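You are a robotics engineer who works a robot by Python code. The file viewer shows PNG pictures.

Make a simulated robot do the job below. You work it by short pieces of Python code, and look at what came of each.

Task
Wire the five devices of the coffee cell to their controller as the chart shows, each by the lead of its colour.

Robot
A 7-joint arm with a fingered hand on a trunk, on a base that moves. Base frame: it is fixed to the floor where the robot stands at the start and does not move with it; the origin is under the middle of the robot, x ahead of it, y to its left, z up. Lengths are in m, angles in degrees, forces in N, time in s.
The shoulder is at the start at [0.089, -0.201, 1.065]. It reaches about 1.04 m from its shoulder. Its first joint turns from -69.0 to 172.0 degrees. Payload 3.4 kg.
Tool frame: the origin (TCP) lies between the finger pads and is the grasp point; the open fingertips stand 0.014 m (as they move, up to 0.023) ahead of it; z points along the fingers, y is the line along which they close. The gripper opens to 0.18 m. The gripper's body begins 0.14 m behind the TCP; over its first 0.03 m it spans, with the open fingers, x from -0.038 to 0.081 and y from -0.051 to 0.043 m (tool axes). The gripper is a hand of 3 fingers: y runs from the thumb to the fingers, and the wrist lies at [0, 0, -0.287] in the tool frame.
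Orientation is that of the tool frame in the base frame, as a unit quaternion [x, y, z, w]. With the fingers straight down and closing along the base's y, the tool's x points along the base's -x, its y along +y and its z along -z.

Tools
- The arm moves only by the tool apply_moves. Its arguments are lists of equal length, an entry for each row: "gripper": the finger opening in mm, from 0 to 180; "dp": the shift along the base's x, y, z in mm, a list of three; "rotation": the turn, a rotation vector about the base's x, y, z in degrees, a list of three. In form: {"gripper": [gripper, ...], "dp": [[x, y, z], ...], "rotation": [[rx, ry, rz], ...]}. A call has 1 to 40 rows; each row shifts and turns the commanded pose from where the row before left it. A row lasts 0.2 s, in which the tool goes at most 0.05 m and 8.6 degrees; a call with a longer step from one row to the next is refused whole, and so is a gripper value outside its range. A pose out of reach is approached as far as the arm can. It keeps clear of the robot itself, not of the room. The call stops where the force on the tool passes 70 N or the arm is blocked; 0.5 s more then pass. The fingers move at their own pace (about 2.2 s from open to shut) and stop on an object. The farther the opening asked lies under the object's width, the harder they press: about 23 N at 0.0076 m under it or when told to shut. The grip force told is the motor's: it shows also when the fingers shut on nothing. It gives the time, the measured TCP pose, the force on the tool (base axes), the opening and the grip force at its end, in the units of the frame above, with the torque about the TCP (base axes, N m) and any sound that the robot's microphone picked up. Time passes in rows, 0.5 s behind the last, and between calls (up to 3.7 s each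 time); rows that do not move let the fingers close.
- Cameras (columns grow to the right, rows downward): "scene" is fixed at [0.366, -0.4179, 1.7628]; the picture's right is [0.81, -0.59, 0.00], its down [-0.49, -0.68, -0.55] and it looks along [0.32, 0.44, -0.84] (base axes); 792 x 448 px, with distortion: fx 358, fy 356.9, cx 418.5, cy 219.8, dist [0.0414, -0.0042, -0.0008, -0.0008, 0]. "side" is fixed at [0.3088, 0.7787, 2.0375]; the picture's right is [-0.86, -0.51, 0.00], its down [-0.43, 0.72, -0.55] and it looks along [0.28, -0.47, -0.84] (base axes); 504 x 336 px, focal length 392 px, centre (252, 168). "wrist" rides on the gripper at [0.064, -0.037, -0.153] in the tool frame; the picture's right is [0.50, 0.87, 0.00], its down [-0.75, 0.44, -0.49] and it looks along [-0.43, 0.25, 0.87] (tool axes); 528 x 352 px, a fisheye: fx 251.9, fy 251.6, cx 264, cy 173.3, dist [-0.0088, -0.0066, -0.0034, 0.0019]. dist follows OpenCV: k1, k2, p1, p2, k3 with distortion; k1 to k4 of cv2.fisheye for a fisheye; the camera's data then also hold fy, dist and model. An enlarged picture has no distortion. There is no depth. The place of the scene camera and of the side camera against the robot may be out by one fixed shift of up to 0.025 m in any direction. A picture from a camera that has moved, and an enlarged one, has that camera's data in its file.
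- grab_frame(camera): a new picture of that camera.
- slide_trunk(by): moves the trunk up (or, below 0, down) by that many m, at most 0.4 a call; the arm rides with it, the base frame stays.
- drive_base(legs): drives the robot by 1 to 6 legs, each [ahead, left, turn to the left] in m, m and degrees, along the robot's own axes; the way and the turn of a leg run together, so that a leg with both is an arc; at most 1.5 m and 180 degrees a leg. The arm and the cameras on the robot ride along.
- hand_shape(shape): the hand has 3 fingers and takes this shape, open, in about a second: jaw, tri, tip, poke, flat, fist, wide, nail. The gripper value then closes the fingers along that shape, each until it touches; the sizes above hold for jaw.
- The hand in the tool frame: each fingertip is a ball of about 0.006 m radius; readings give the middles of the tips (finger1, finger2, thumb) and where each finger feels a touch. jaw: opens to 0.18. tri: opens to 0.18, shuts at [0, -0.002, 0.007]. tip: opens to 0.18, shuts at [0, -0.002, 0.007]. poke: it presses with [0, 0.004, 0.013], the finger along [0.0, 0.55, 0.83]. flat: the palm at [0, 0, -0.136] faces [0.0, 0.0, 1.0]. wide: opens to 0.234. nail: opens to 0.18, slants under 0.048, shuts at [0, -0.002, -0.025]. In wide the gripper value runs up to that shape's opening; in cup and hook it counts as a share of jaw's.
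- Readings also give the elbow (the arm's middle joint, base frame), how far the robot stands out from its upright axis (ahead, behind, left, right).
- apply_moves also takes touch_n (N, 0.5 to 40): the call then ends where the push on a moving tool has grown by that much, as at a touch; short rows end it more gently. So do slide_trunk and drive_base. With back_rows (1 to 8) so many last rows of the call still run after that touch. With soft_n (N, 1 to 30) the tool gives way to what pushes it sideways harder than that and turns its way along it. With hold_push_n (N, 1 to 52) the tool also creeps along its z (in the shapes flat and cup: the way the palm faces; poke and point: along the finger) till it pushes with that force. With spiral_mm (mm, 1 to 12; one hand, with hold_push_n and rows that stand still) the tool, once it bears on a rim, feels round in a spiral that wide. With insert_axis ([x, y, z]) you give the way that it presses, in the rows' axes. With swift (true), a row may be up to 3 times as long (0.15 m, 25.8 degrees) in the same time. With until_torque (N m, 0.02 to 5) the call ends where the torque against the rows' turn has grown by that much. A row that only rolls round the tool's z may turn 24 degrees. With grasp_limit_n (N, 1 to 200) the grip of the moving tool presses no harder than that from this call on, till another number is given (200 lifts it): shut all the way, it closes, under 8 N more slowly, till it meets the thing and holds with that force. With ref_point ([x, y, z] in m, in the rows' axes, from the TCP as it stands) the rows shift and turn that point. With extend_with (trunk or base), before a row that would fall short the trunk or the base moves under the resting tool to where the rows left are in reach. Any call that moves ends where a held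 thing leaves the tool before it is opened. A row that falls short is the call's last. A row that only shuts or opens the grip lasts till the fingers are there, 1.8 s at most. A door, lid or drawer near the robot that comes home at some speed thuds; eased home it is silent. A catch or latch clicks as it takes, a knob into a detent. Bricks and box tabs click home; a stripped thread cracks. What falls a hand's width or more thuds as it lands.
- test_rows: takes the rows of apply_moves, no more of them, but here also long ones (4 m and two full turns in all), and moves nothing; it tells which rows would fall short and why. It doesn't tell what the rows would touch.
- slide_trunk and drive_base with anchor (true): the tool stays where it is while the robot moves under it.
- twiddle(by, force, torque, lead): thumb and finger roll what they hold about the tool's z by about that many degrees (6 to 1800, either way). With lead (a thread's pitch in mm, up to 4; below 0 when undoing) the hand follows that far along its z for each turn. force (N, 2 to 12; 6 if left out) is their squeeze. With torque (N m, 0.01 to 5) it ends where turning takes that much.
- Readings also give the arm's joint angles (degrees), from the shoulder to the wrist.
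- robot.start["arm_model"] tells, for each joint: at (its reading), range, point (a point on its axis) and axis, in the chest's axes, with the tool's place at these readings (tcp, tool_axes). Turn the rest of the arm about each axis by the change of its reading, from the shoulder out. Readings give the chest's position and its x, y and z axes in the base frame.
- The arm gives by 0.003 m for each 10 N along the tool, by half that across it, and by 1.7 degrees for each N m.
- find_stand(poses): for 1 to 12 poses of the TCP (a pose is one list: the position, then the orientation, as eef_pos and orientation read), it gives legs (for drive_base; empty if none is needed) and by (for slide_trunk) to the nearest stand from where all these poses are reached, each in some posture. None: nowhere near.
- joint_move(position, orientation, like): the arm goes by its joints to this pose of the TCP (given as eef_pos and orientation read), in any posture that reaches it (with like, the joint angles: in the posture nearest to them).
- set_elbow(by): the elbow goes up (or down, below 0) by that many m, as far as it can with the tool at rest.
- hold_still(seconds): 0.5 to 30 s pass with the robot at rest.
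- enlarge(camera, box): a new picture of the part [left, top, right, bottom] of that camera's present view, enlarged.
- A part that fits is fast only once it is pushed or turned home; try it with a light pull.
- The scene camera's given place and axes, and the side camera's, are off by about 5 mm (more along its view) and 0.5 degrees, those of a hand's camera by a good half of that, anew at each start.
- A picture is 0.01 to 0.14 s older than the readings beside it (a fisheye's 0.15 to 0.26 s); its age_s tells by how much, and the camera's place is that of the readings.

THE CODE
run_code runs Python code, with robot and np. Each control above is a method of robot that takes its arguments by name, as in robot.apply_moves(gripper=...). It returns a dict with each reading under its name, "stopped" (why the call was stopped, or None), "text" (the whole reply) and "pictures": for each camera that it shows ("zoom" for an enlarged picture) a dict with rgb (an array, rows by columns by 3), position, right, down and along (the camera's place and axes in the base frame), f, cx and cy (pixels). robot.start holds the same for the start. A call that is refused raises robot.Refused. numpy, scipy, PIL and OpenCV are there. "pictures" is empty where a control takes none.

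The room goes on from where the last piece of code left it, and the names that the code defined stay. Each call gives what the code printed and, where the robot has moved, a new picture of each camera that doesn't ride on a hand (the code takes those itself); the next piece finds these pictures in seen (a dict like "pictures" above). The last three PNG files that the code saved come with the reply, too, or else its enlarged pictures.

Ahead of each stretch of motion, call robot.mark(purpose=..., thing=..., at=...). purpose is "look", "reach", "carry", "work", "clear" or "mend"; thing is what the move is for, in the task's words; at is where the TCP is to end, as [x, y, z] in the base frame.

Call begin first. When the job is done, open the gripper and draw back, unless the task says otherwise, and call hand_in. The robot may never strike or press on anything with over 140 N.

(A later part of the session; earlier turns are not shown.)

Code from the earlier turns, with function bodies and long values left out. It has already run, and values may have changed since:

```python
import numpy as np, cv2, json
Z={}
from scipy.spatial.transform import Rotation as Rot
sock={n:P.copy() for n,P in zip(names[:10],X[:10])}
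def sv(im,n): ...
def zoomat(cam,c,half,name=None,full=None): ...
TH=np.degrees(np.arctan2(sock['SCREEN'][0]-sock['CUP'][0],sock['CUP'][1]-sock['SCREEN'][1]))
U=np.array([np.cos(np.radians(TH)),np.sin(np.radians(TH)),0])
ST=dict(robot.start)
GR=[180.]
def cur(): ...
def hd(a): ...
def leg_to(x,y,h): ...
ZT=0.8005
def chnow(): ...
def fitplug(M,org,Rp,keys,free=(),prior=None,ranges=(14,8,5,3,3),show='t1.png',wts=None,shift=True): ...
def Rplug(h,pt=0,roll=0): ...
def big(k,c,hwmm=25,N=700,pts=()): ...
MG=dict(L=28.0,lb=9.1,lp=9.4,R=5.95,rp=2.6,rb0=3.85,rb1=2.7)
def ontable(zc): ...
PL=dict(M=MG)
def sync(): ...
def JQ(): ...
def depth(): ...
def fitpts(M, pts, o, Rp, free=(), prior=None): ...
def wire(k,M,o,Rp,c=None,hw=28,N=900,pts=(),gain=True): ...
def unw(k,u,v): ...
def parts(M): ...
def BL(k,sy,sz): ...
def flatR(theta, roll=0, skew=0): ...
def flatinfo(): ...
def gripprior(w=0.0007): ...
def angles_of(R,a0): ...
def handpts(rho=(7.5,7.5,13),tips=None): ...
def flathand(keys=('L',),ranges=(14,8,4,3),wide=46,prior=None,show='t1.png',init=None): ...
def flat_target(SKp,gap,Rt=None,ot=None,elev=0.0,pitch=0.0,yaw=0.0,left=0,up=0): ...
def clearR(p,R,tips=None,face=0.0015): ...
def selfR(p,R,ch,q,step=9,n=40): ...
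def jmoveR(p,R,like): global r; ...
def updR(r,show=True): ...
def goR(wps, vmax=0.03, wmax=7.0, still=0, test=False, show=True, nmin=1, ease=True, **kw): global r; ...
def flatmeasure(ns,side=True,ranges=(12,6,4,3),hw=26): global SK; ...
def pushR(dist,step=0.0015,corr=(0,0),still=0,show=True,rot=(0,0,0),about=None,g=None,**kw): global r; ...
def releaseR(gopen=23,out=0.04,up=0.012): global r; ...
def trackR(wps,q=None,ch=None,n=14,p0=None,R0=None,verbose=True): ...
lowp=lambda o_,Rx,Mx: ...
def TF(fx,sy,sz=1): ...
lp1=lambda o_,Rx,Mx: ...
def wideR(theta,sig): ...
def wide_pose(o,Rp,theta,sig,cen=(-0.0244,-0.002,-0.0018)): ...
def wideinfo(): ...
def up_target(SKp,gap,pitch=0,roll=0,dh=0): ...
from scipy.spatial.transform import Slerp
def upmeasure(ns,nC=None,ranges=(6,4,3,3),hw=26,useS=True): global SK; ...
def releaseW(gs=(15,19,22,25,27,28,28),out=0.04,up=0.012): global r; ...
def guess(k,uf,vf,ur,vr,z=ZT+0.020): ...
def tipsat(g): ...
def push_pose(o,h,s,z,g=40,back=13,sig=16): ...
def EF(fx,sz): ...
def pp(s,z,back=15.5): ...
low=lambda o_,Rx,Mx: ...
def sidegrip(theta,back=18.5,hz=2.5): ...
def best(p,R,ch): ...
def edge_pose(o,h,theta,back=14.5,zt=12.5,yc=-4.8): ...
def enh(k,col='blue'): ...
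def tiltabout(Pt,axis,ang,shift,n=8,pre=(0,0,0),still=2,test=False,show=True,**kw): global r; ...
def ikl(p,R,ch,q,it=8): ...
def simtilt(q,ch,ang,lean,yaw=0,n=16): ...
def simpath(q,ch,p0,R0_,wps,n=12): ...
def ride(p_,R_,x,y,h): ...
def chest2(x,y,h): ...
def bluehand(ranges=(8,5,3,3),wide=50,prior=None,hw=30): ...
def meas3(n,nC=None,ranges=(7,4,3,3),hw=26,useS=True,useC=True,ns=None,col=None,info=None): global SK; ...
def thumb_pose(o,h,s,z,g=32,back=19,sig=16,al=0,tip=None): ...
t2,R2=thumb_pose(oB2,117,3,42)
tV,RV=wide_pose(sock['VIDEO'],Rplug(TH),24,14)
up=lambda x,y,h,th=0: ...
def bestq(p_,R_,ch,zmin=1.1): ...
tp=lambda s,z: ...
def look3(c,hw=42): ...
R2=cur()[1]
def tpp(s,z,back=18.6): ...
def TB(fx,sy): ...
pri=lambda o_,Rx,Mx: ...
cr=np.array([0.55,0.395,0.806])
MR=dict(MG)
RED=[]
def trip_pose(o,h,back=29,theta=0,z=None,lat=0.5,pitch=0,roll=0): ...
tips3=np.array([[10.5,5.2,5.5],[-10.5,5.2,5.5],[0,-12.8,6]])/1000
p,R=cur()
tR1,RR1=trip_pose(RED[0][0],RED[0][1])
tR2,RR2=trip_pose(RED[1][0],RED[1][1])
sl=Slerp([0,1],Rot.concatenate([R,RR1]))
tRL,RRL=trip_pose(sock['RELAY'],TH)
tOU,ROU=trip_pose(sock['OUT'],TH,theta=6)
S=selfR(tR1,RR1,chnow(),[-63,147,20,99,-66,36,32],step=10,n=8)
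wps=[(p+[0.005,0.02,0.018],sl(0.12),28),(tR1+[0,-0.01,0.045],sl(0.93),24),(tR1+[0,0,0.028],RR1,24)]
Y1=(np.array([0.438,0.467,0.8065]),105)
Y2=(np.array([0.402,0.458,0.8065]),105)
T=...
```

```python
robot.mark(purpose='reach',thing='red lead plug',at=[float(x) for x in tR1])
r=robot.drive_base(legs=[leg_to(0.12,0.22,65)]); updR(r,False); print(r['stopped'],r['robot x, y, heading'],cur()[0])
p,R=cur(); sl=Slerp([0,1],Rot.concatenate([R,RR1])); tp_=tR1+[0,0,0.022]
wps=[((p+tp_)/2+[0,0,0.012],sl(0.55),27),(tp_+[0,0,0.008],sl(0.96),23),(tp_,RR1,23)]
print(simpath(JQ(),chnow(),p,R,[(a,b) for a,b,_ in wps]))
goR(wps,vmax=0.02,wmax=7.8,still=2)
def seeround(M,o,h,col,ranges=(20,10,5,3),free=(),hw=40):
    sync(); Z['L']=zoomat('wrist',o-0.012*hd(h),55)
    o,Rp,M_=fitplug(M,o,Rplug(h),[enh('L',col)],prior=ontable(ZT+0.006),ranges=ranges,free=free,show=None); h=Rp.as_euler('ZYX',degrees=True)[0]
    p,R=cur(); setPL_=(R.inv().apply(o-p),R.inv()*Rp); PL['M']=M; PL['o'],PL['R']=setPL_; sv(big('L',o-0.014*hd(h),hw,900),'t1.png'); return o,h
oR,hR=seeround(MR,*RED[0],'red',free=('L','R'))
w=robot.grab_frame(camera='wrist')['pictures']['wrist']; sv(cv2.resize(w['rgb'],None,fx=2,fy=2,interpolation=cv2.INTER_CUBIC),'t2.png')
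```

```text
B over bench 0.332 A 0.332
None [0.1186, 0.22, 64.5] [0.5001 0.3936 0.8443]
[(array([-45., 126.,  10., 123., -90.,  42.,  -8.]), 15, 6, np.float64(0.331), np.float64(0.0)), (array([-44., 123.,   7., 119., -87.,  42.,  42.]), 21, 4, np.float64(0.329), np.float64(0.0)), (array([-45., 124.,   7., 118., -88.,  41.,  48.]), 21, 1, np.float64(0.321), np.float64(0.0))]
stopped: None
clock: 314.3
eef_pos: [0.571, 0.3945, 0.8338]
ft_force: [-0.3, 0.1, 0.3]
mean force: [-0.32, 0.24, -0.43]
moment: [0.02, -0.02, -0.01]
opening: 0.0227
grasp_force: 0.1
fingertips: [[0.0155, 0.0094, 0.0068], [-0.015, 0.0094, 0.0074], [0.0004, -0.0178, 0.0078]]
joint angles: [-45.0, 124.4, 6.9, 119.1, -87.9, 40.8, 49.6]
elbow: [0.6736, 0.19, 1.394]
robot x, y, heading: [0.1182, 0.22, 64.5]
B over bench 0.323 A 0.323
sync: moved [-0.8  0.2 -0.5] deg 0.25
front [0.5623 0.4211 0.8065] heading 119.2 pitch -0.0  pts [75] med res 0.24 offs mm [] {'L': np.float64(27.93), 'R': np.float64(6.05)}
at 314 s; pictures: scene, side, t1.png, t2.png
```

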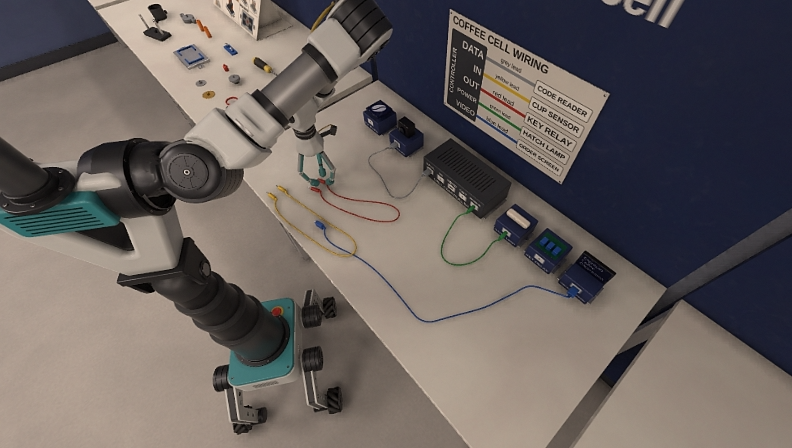

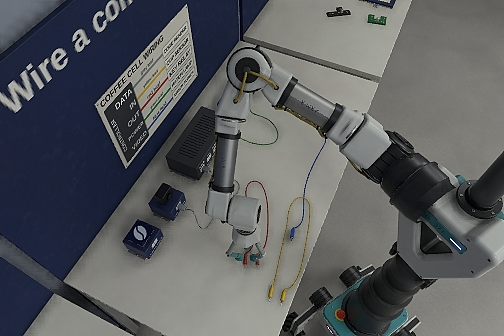

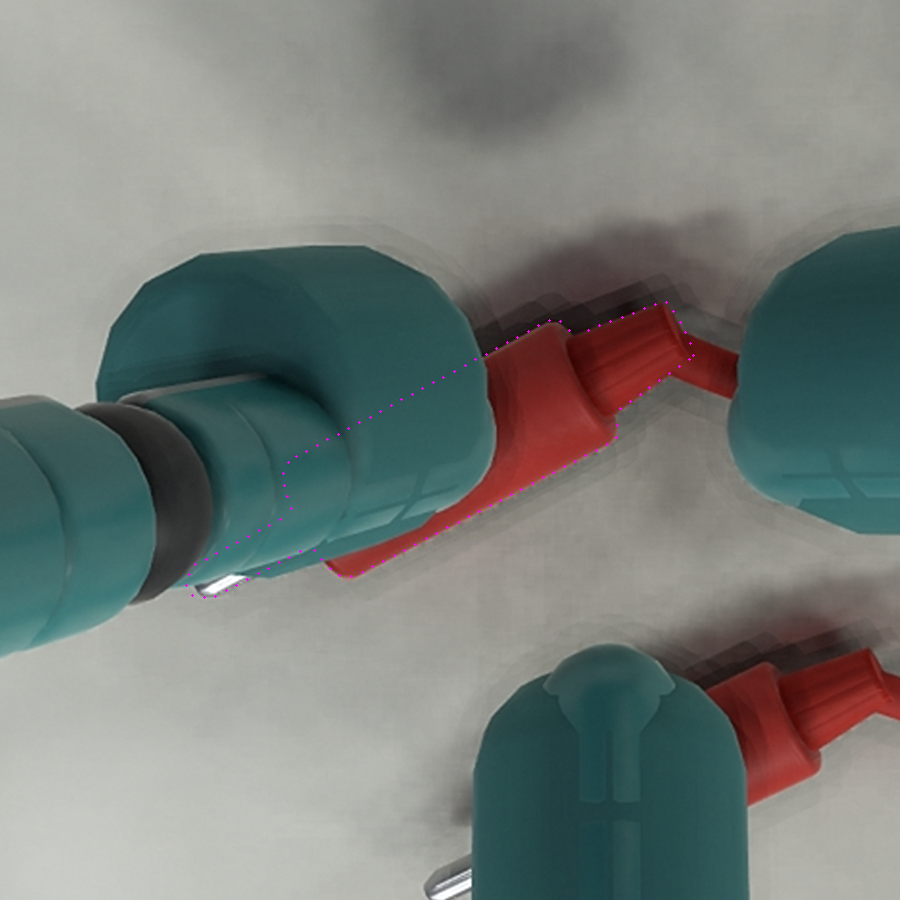

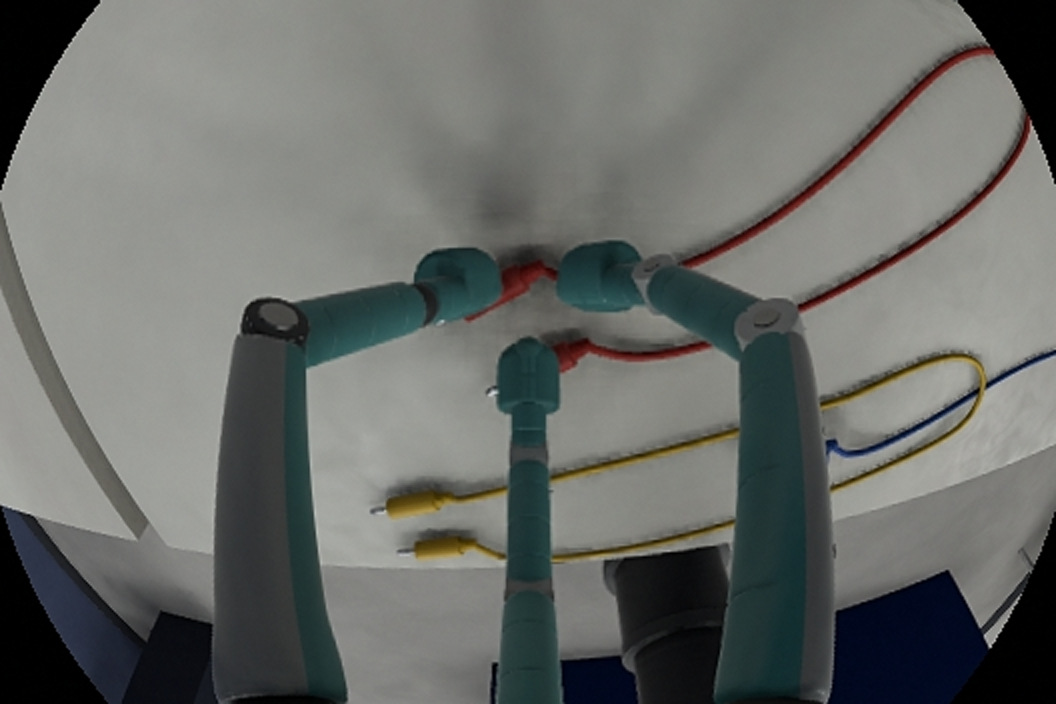

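```python
def trip_pick(o,h,back=29,g0=23,g1=6,lim=10,sink=2.6):
    global r
    t,Rt=trip_pose(o,h,back); t[2]=ZT+0.0146
    goR([(t+[0,0,0.006],Rt,g0),(t-[0,0,0.004],Rt,g0)],vmax=0.005,touch_n=3,ease=False,show=False); print('down at',cur()[0],r['stopped'] and r['stopped'][:20],r['ft_force'],[l for l in r['text'].split('\n') if l.startswith('touch')])
    r=robot.apply_moves(gripper=list(np.linspace(g0,g1,5)[1:])+[g1]*4,dp=[[0,0,0]]+[[0,0,-sink/4]]*4+[[0,0,0]]*3,rotation=[[0,0,0]]*8,grasp_limit_n=lim); GR[0]=g1; updR(r); depth()
def roundhand(col,ranges=(12,6,3,3),prior=None,hw=30,o=None,Rp=None):
    sync(); p,R=cur()
    if o is None: o=p+R.apply(PL['o']); Rp=R*PL['R']
    Z['L']=zoomat('wrist',o-Rp.apply([0.014,0,0]),52)
    o,Rp,_=fitplug(PL['M'],o,Rp,[enh('L',col)],ranges=ranges,prior=prior,show=None); Rp=Rplug(*(Rp.as_euler('ZYX',degrees=True)[:2]*[1,-1])); tripPL(o,Rp); sv(big('L',o-Rp.apply([0.014,0,0]),hw,900),'t1.png'); return o,Rp
def tripPL(o,Rp):
    p,R=cur(); PL['o']=R.inv().apply(o-p); PL['R']=R.inv()*Rp; d=PL['R'].apply([1,0,0]); PL['d']=d; PL['tip']=PL['o']+d*PL['M']['lp']/1000; tripinfo()
def tripinfo():
    d=PL['d']; n=np.cross(d,[0,0,1.]); n/=np.linalg.norm(n); u=np.cross(d,n); T_=(np.array(ST['fingertips'])-PL['o'])*1000
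    print('theta %.1f azimuth %.1f'%(np.degrees(np.arcsin(d[2])),np.degrees(np.arctan2(d[1],d[0]))%360),'tips (ahead,left,up)',np.c_[T_@d,T_@n,T_@u].round(1).tolist())
trip_pick(oR,hR)
o,Rp=roundhand('red',o=oR,Rp=Rplug(hR))
```

```text
stopped: stopped in row 6: the force on the tool changed by as much as was asked; the commanded pose now lies on the row's line, as far along as the tool got
clock: 316.3
eef_pos: [0.5772, 0.3959, 0.8151]
ft_force: [1.4, -0.2, 0.6]
moment: [-0.02, 0.02, 0.01]
opening: 0.0238
grasp_force: 0.0
fingertips: [[0.0155, 0.0094, 0.0068], [-0.0163, 0.0091, 0.0074], [0.0004, -0.0178, 0.0078]]
touch: [[0.015, 0.0089, 0.0144], -, -]
joint angles: [-48.8, 124.6, 7.8, 117.1, -89.6, 38.6, 50.6]
elbow: [0.6778, 0.1976, 1.3803]
robot x, y, heading: [0.1182, 0.22, 64.5]
B over bench 0.304 A 0.304
down at [0.5772 0.3959 0.8151] stopped in row 6: th [1.4, -0.2, 0.6] ['touch: [[0.015, 0.0089, 0.0144], -, -]']
stopped: None
clock: 318.8
eef_pos: [0.5766, 0.3945, 0.8134]
ft_force: [1.0, -2.2, 5.5]
mean force: [0.81, -1.22, 5.04]
moment: [0.02, 0.02, -0.03]
opening: 0.0095
grasp_force: 6.6
fingertips: [[0.0064, 0.0022, 0.0055], [-0.0074, 0.0053, 0.0062], [-0.0004, -0.0065, 0.0064]]
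touch: [[0.0017, 0.0009, 0.0054], [-0.0068, 0.002, 0.0083], [-0.0027, -0.004, 0.0078]]
joint angles: [-49.0, 124.6, 7.9, 116.9, -89.7, 38.4, 50.7]
elbow: [0.6788, 0.1968, 1.3803]
robot x, y, heading: [0.1183, 0.22, 64.5]
B over bench 0.303 A 0.303
touch below tip centre [-0.1, 2.1, 1.4] mean 1.2
sync: moved [-0.6 -0.6 -0.9] deg 0.22
front [0.5919 0.4311 0.8677] heading 121.6 pitch -27.1  pts [2] med res 0.12 offs mm [] {}
theta 27.2 azimuth 207.8 tips (ahead,left,up) [[0.9, 32.3, -67.6], [10.8, 41.4, -63.3], [10.3, 27.7, -63.8]]
at 319 s; pictures: scene, side, t1.png
```

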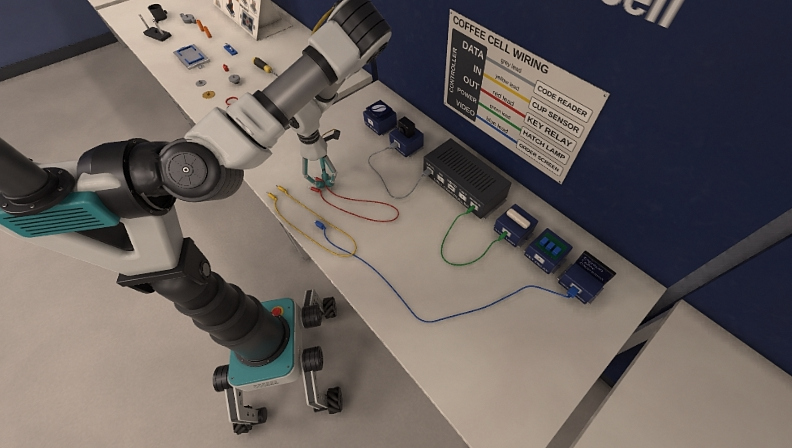

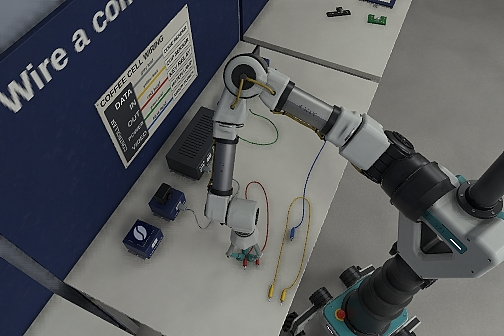

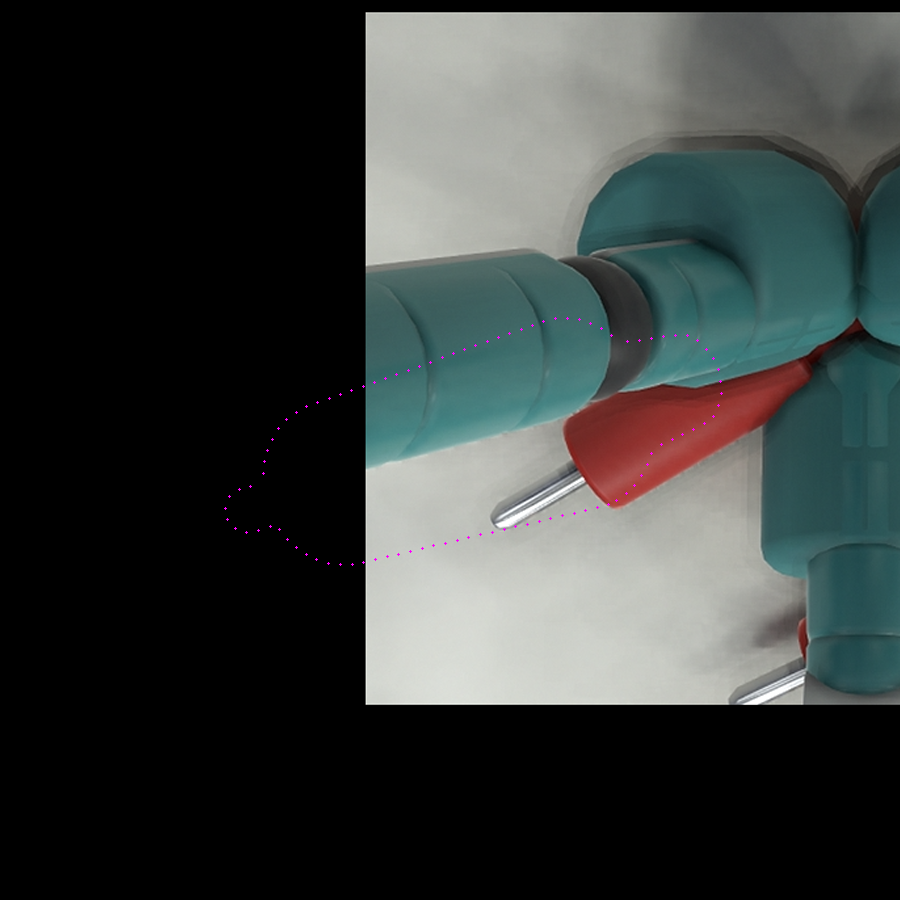

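```python
p,R=cur(); c=p+0.012*hd(hR)-[0,0,0.006]; Z['L']=zoomat('wrist',c,55); Z['LS']=zoomat('side',c,14); Z['LC']=zoomat('scene',c,14)
sv(np.hstack([wire(k,None,c,R,c=c,hw=40,N=640) for k in ('L','LS','LC')]),'t1.png')
```

```text
at 319 s; pictures: t1.png
```

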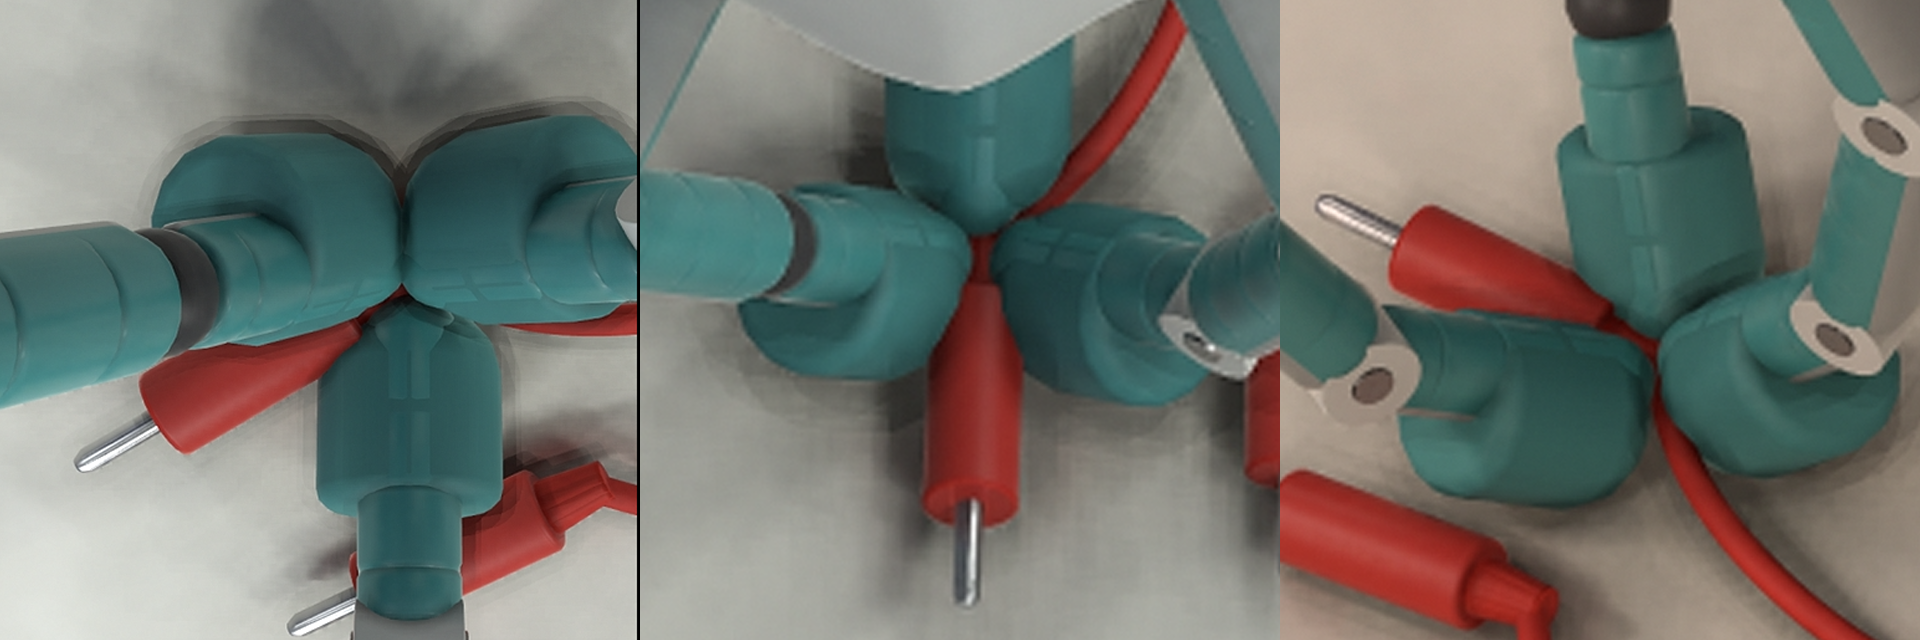

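```python
o,Rp,_=fitplug(MR,oR+0.003*hd(hR),Rplug(hR),[enh(k,'red') for k in ('L','LS','LC')],ranges=(20,10,5,3),prior=lambda o_,Rx,M_:[(o_[2]-ZT-0.006)/0.002,Rx.apply([1,0,0])[2]/0.05],show='t2.png')
tripPL(o,Rp); print('moved ahead',(o-oR)@hd(hR)*1000); print([l for l in r['text'].split('\n') if l.startswith('touch')])
```

```text
front [0.5577 0.4252 0.8073] heading 117.5 pitch 5.5  pts [51, 50, 42] med res 0.56 offs mm [[1.4, -2.1], [0.7, -0.0]] {}
theta -5.3 azimuth 212.0 tips (ahead,left,up) [[-42.7, -3.3, 3.8], [-32.8, 6.6, 2.1], [-32.4, -7.1, 1.9]]
moved ahead 5.908843023801872
['touch: [[0.0017, 0.0009, 0.0054], [-0.0068, 0.002, 0.0083], [-0.0027, -0.004, 0.0078]]']
at 319 s; pictures: t2.png
```

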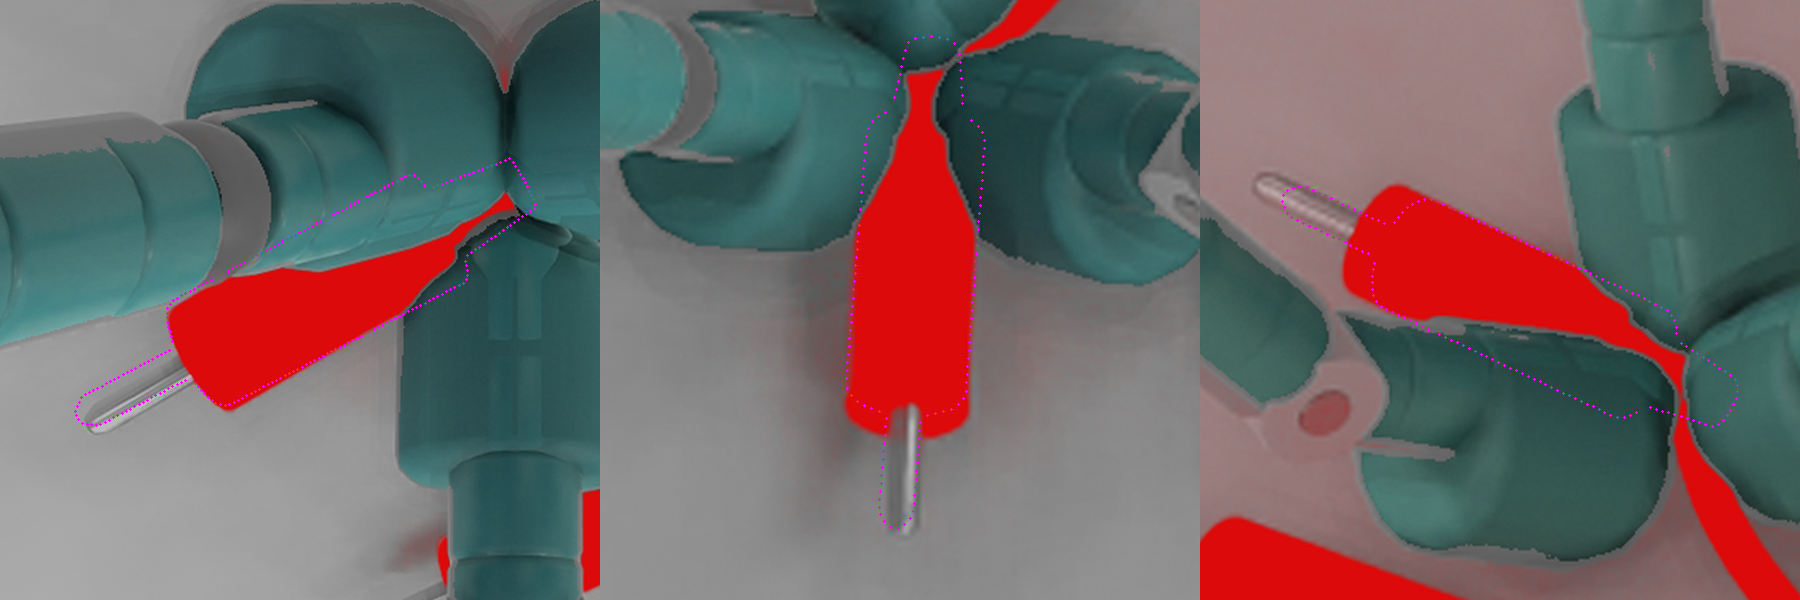

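```python
robot.mark(purpose='carry',thing='red lead plug to KEY RELAY socket',at=[float(x) for x in trip_pose(sock['RELAY']-0.026*U,TH,36)[0]])
r=robot.apply_moves(gripper=[GR[0]]*7,dp=[[0,0,1.5],[0,0,2],[0,0,3],[0,0,4],[0,0,4],[0,0,0],[0,0,0]],rotation=[[0,0,0]]*7); updR(r)
sync(); p,R=cur(); c=p+0.016*hd(hR)-[0,0,0.006]; Z['L']=zoomat('wrist',c,55); Z['LS']=zoomat('side',c,14); Z['LC']=zoomat('scene',c,14)
sv(np.hstack([big(k,c,40,640) for k in ('L','LS','LC')]),'t1.png')
```

```text
stopped: None
clock: 320.8
eef_pos: [0.5767, 0.3962, 0.8255]
ft_force: [0.8, 0.6, -0.3]
mean force: [0.12, -0.25, -0.09]
moment: [0.01, -0.03, -0.02]
opening: 0.0042
grasp_force: 0.7
fingertips: [[0.0064, 0.0022, 0.0055], [-0.0082, 0.0051, 0.007], [-0.0002, -0.007, 0.007]]
touch: [-, [-0.0069, 0.0007, 0.0115], [-0.0014, -0.0034, 0.0094]]
joint angles: [-46.3, 124.1, 7.1, 117.9, -88.6, 39.9, 49.7]
elbow: [0.6798, 0.1884, 1.3896]
robot x, y, heading: [0.1183, 0.2201, 64.5]
B over bench 0.316 A 0.315
sync: moved [ 0.3 -1.  -0.3] deg 0.11
at 321 s; pictures: scene, side, t1.png
```

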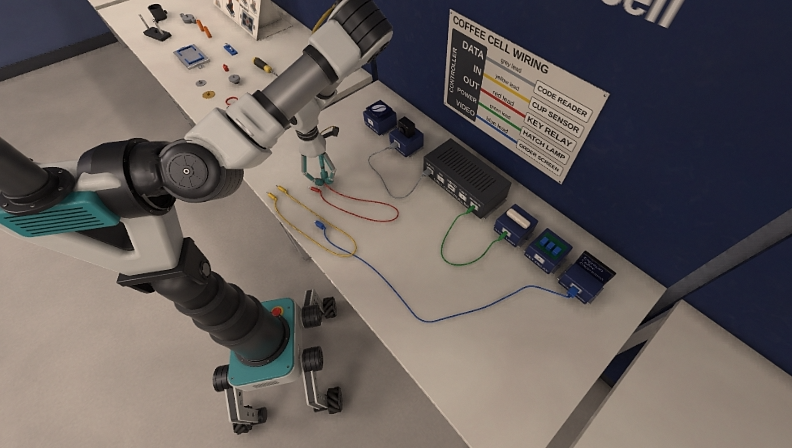

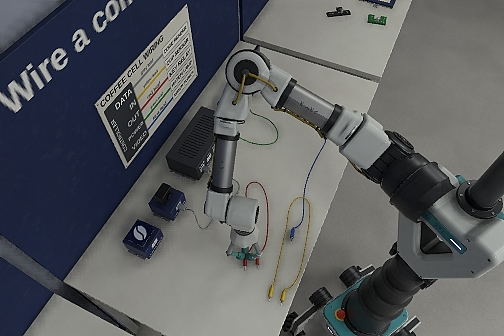

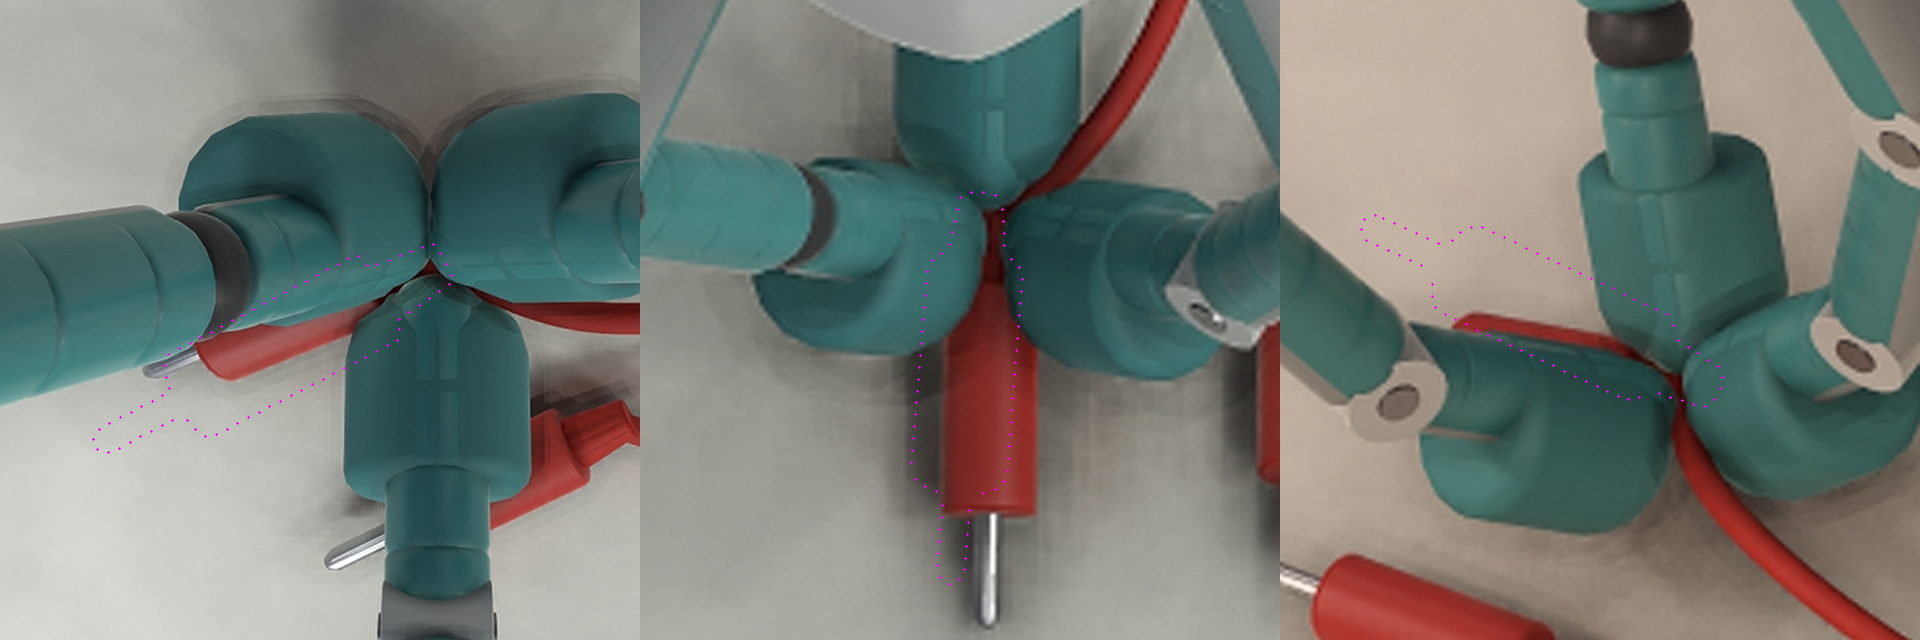

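```python
p,R=cur(); robot.mark(purpose='mend',thing='red lead plug',at=[float(x) for x in p-[0,0,0.011]+0.006*hd(hR)])
r=robot.apply_moves(gripper=[6,6,6,14,21,21,21],dp=[[0,0,-4],[0,0,-3.5],[0,0,-1.5],[0,0,0],[0,0,0],[0,0,0],[0,0,0]],rotation=[[0,0,0]]*7,grasp_limit_n=4); GR[0]=21; updR(r)
oR2,hR2=seeround(MR,oR+0.006*hd(hR),hR,'red'); p,R=cur(); print((oR2-oR)@hd(hR)*1000); tripPL(oR2,Rplug(hR2))
```

```text
stopped: None
clock: 322.7
eef_pos: [0.577, 0.3959, 0.8159]
ft_force: [-0.1, 0.0, 0.2]
mean force: [-0.09, 0.14, 0.05]
moment: [0.0, 0.03, 0.05]
opening: 0.0201
grasp_force: 0.1
fingertips: [[0.015, 0.009, 0.0064], [-0.0153, 0.0083, 0.0076], [0.0001, -0.0164, 0.0072]]
joint angles: [-48.5, 124.6, 7.9, 117.1, -89.5, 38.8, 50.5]
elbow: [0.6801, 0.1954, 1.3839]
robot x, y, heading: [0.1182, 0.22, 64.5]
B over bench 0.306 A 0.306
sync: moved [-0.6 -0.4  0. ] deg 0.14
front [0.5578 0.4273 0.8076] heading 120.7 pitch -0.0  pts [129] med res 0.60 offs mm [] {}
7.641178754343224
theta 0.2 azimuth 208.8 tips (ahead,left,up) [[-54.3, 0.9, 1.9], [-27.4, 14.9, 0.8], [-29.0, -14.2, 1.2]]
at 323 s; pictures: scene, side, t1.png
```

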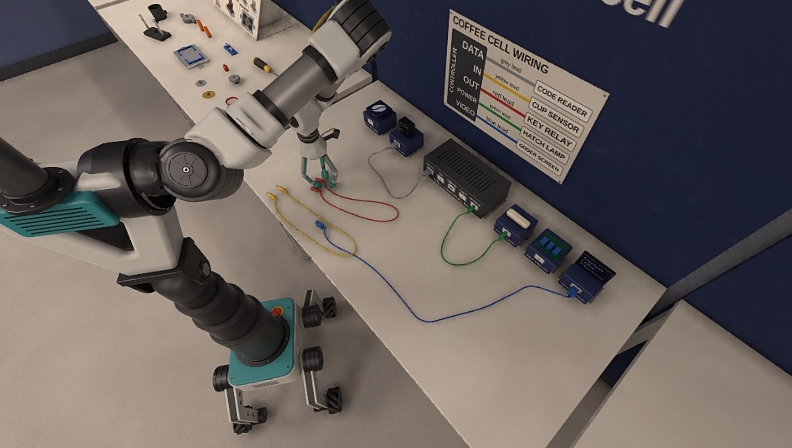

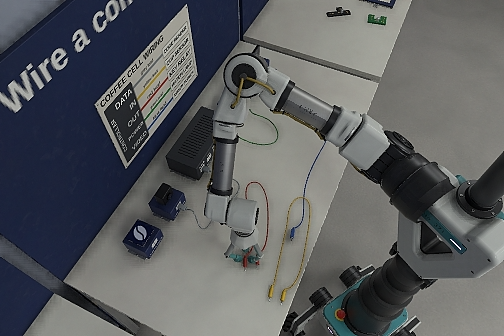

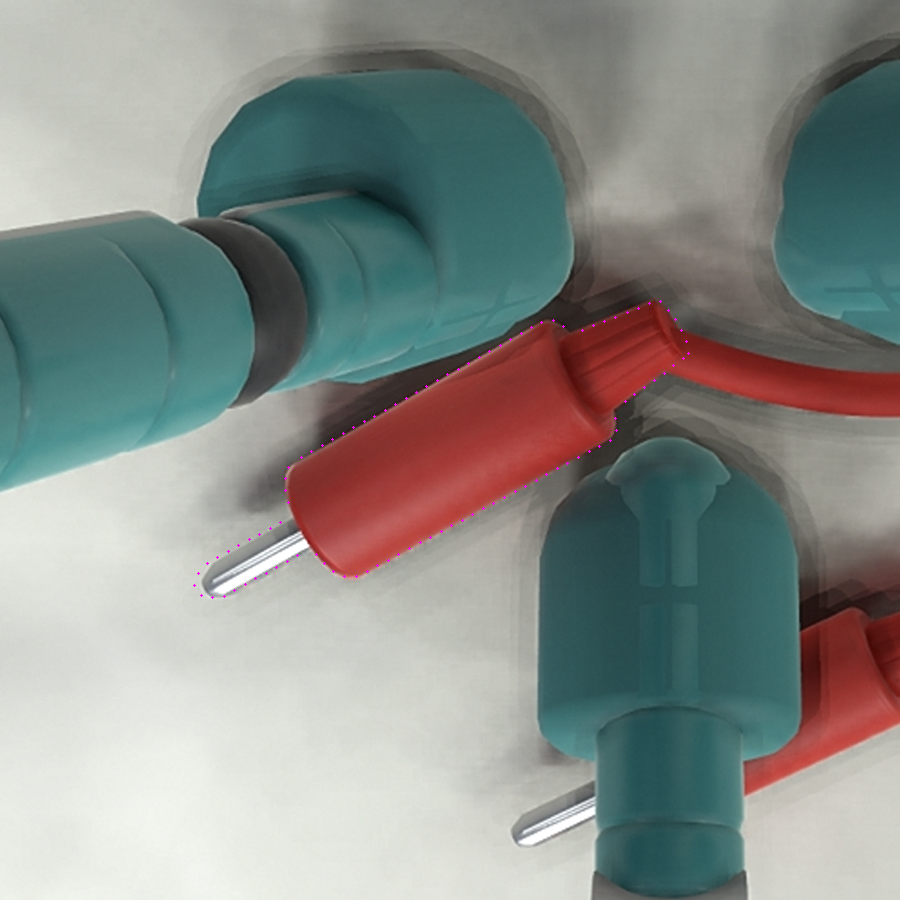

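```python
p,R=cur(); d=hd(hR2)*7.6-hd(hR2+90)*0.3
r=robot.apply_moves(gripper=[21,21,18,15,12,12,12,12],dp=[list(d*0.5),list(d*0.5+[0,0,-0.8]),[0,0,-0.6],[0,0,-0.6],[0,0,-0.5],[0,0,0],[0,0,0],[0,0,0]],rotation=[[0,0,0]]*8,grasp_limit_n=4); GR[0]=12; updR(r); depth()
o,Rp=roundhand('red',o=oR2,Rp=Rplug(hR2),prior=lambda o_,Rx,M_:[(o_[2]-ZT-0.0065)/0.0015,Rx.apply([1,0,0])[2]/0.03])
```

```text
stopped: None
clock: 324.8
eef_pos: [0.5758, 0.4018, 0.814]
ft_force: [-0.2, -0.4, 0.1]
mean force: [-0.5, -0.23, 0.98]
moment: [-0.01, -0.02, 0.0]
opening: 0.0159
grasp_force: 3.8
fingertips: [[0.0089, 0.0067, 0.0064], [-0.0093, 0.0067, 0.007], [0.0011, -0.012, 0.0066]]
touch: [[0.0033, 0.003, 0.0066], [-0.0072, 0.0016, 0.0077], [-0.002, -0.0079, 0.007]]
joint angles: [-49.8, 125.6, 9.0, 116.8, -89.3, 38.5, 51.4]
elbow: [0.6754, 0.2028, 1.3834]
robot x, y, heading: [0.1182, 0.22, 64.5]
B over bench 0.304 A 0.304
touch below tip centre [0.2, 0.7, 0.4] mean 0.42
sync: moved [-3.  -0.3 -0.2] deg 0.22
front [0.5573 0.4277 0.8073] heading 123.0 pitch -0.1  pts [36] med res 0.72 offs mm [] {}
theta 0.2 azimuth 206.4 tips (ahead,left,up) [[-41.4, 3.3, -0.0], [-25.1, 11.4, -0.6], [-26.1, -10.0, -0.2]]
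at 325 s; pictures: scene, side, t1.png
```

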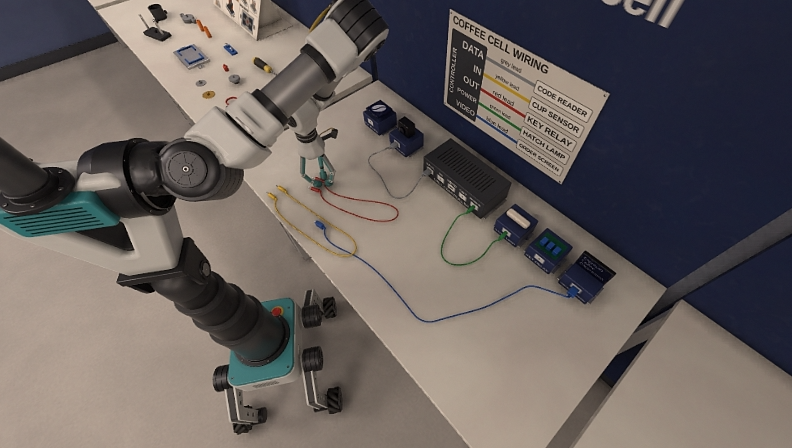

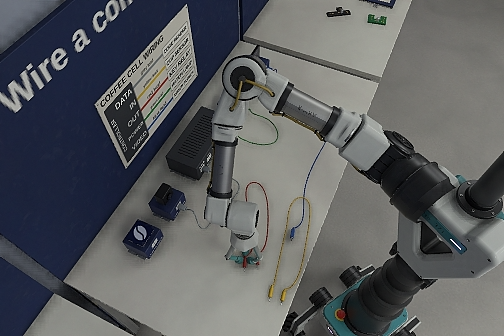

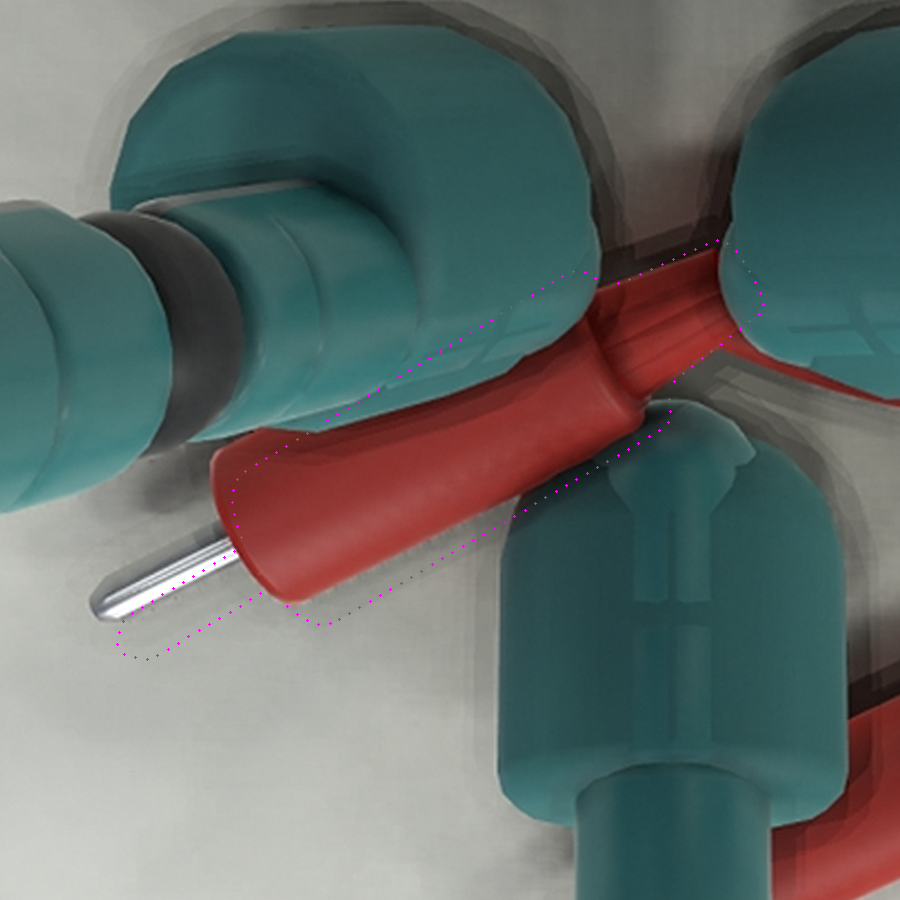

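```python
def roundpts(k,M,tip,front,rear,o,Rp,prior=None):
    pts=[unw(k,*tip)+(lambda M:np.array([M['lp']-0.3,0,0]),),unw(k,*rear)+(lambda M:np.array([-M['L'],0,0]),)]
    return fitpts(M,pts,o,Rp,prior=prior)
o,Rp,_=fitplug(MR,o+0.002*hd(hR2)-0.002*hd(hR2+90),Rplug(hR2),['Le'],ranges=(20,12,6,3,3),prior=lambda o_,Rx,M_:[(o_[2]-ZT-0.0065)/0.0015,Rx.apply([1,0,0])[2]/0.03],show='t2.png'); tripPL(o,Rp)
sv(big('L',o-Rp.apply([0.014,0,0]),30,900,[cur()[0]+cur()[1].apply(t_) for t_ in ST['fingertips']]),'t1.png')
```

```text
front [0.5616 0.4285 0.8106] heading 120.0 pitch -4.8  pts [79] med res 0.50 offs mm [] {}
theta 5.0 azimuth 209.5 tips (ahead,left,up) [[-39.7, 5.2, -6.6], [-23.8, 14.2, -5.8], [-23.7, -7.2, -5.4]]
at 325 s; pictures: t2.png, t1.png
```

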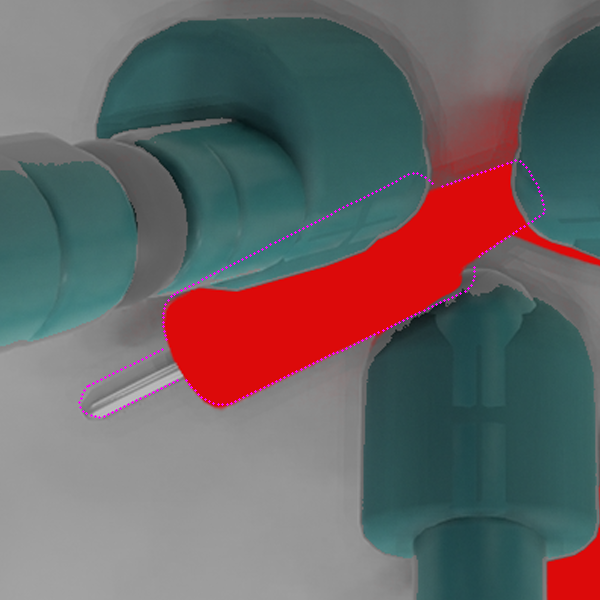

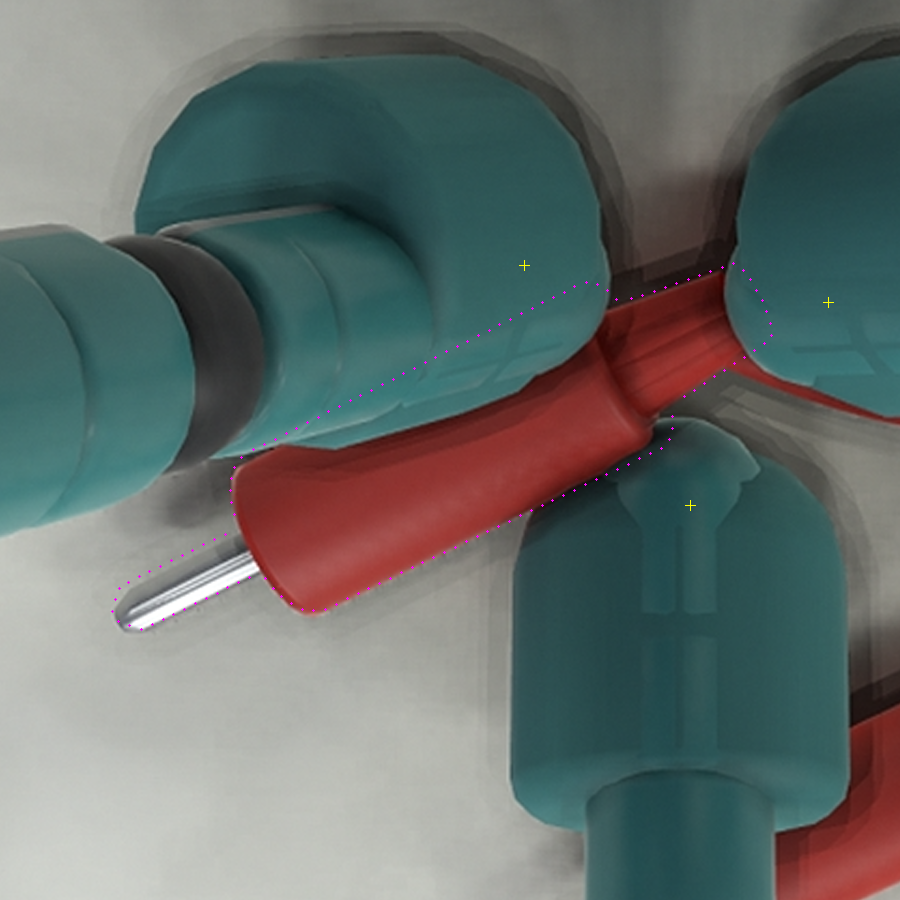

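```python
def tripprior(sth=0.02,th=0.0,sup=1.5):
    p,R=cur(); T_=p+R.apply(np.array(ST['fingertips'])); m=(T_[1]+T_[2])/2; zt=R.apply([0,0,1])
    def pri(o_,Rx,M_):
        d=Rx.apply([1,0,0]); n=np.cross(d,zt); e=m-o_; e=e-d*(e@d); return [e@n/0.0002,(d@zt-th)/sth,(-e@zt-0.001)/(sup/1000)]
    return pri
o,Rp,_=fitplug(MR,oR2+0.002*hd(hR2),Rplug(hR2),['Le'],ranges=(20,12,6,3,3),prior=tripprior(0.01),show='t2.png'); tripPL(o,Rp)
sv(big('L',o-Rp.apply([0.014,0,0]),30,900,[cur()[0]+cur()[1].apply(t_) for t_ in ST['fingertips']]),'t1.png')
```

```text
front [0.5581 0.4299 0.8052] heading 117.7 pitch 0.2  pts [82] med res 0.58 offs mm [] {}
theta -0.0 azimuth 211.8 tips (ahead,left,up) [[-43.1, 1.1, 2.3], [-27.7, 10.7, 1.7], [-26.7, -10.7, 2.1]]
at 325 s; pictures: t2.png, t1.png
```

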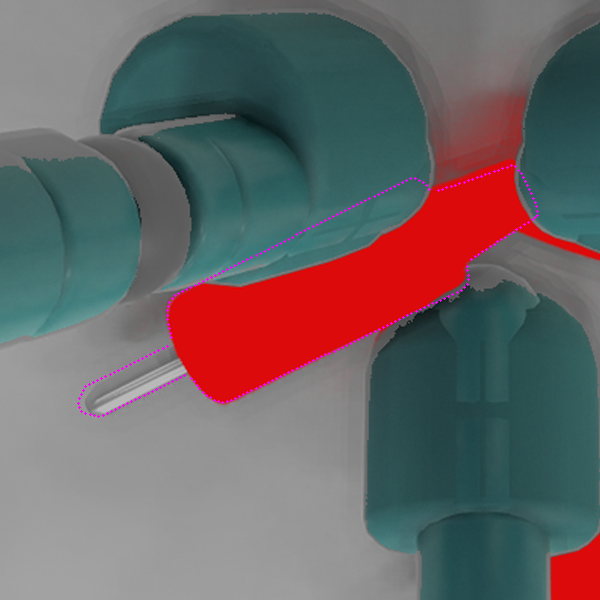

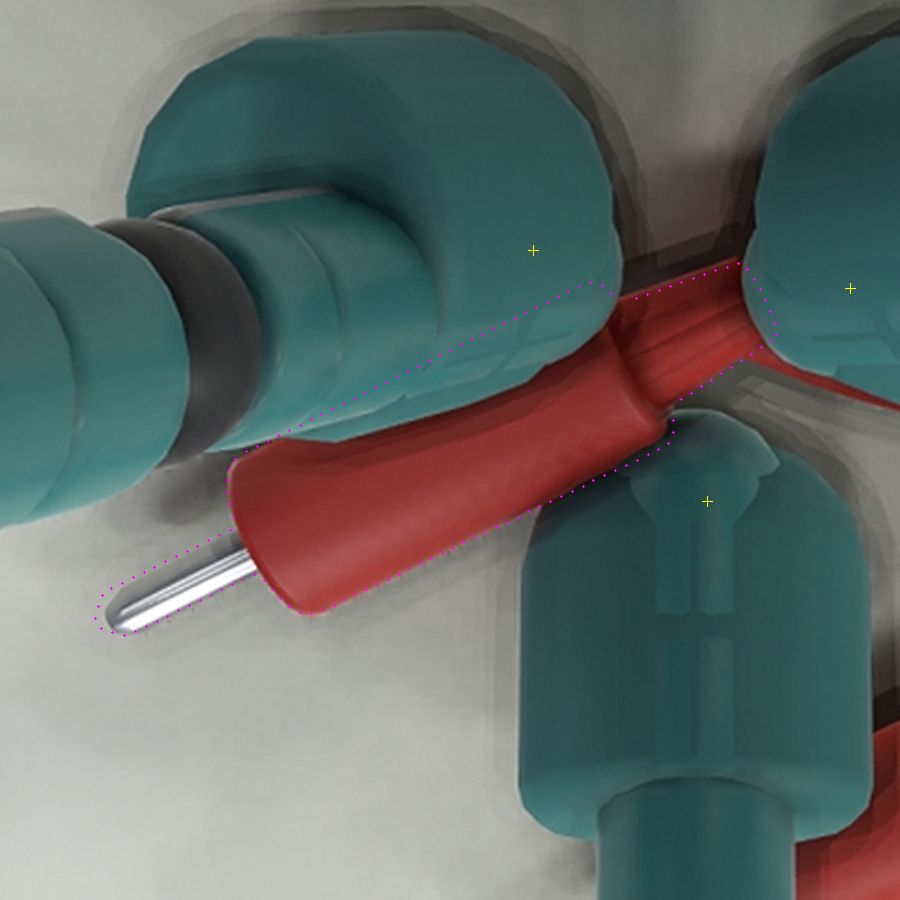

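```python
oR,hR=np.r_[o[:2],ZT+0.006],118.5
def sh_pose(o,h,sig=9,cen=(-0.022,-0.0027),z=0.0146):
    t,Rt=wide_pose(np.r_[o[:2],ZT+0.006],Rplug(h),0,sig,cen=(cen[0],cen[1],0)); t[2]=ZT+z; return t,Rt
t,Rt=sh_pose(oR,hR,z=0.031); p,R=cur(); sl=Slerp([0,1],Rot.concatenate([R,Rt])); print(np.degrees((Rt*R.inv()).as_rotvec()))
robot.mark(purpose='mend',thing='red lead plug',at=[float(x) for x in sh_pose(oR,hR)[0]])
wps=[(p+[0,0,0.002],R,22),(p+[0,0,0.018],sl(0.04),24),(t+[0,0,0.003],sl(0.9),24),(t,Rt,24)]
print(simpath(JQ(),chnow(),p,R,[(a,b) for a,b,_ in wps])[-1])
goR(wps,vmax=0.009,wmax=7.8,still=2)
oR,hR=seeround(MR,oR,hR,'red')
```

```text
[ -0.1644  -0.2895 140.0396]
(array([-50., 123.,  13., 116., -88.,  44., -91.]), 16, 1, np.float64(0.318), np.float64(0.0))
stopped: None
clock: 329.9
eef_pos: [0.5709, 0.4122, 0.8329]
ft_force: [0.4, -0.4, 0.0]
mean force: [0.17, 0.37, -0.11]
moment: [0.02, -0.04, 0.0]
opening: 0.0237
grasp_force: 0.0
fingertips: [[0.0164, 0.009, 0.0075], [-0.0157, 0.0093, 0.0077], [-0.0007, -0.0177, 0.0078]]
joint angles: [-48.9, 123.3, 12.9, 116.9, -87.9, 43.9, -89.8]
elbow: [0.6801, 0.1928, 1.3773]
robot x, y, heading: [0.1183, 0.22, 64.5]
B over bench 0.322 A 0.322
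sync: moved [-0.2 -1.1 -1.4] deg 0.11
front [0.5578 0.4296 0.8052] heading 119.0 pitch -0.0  pts [114] med res 0.48 offs mm [] {}
at 330 s; pictures: scene, side, t1.png
```

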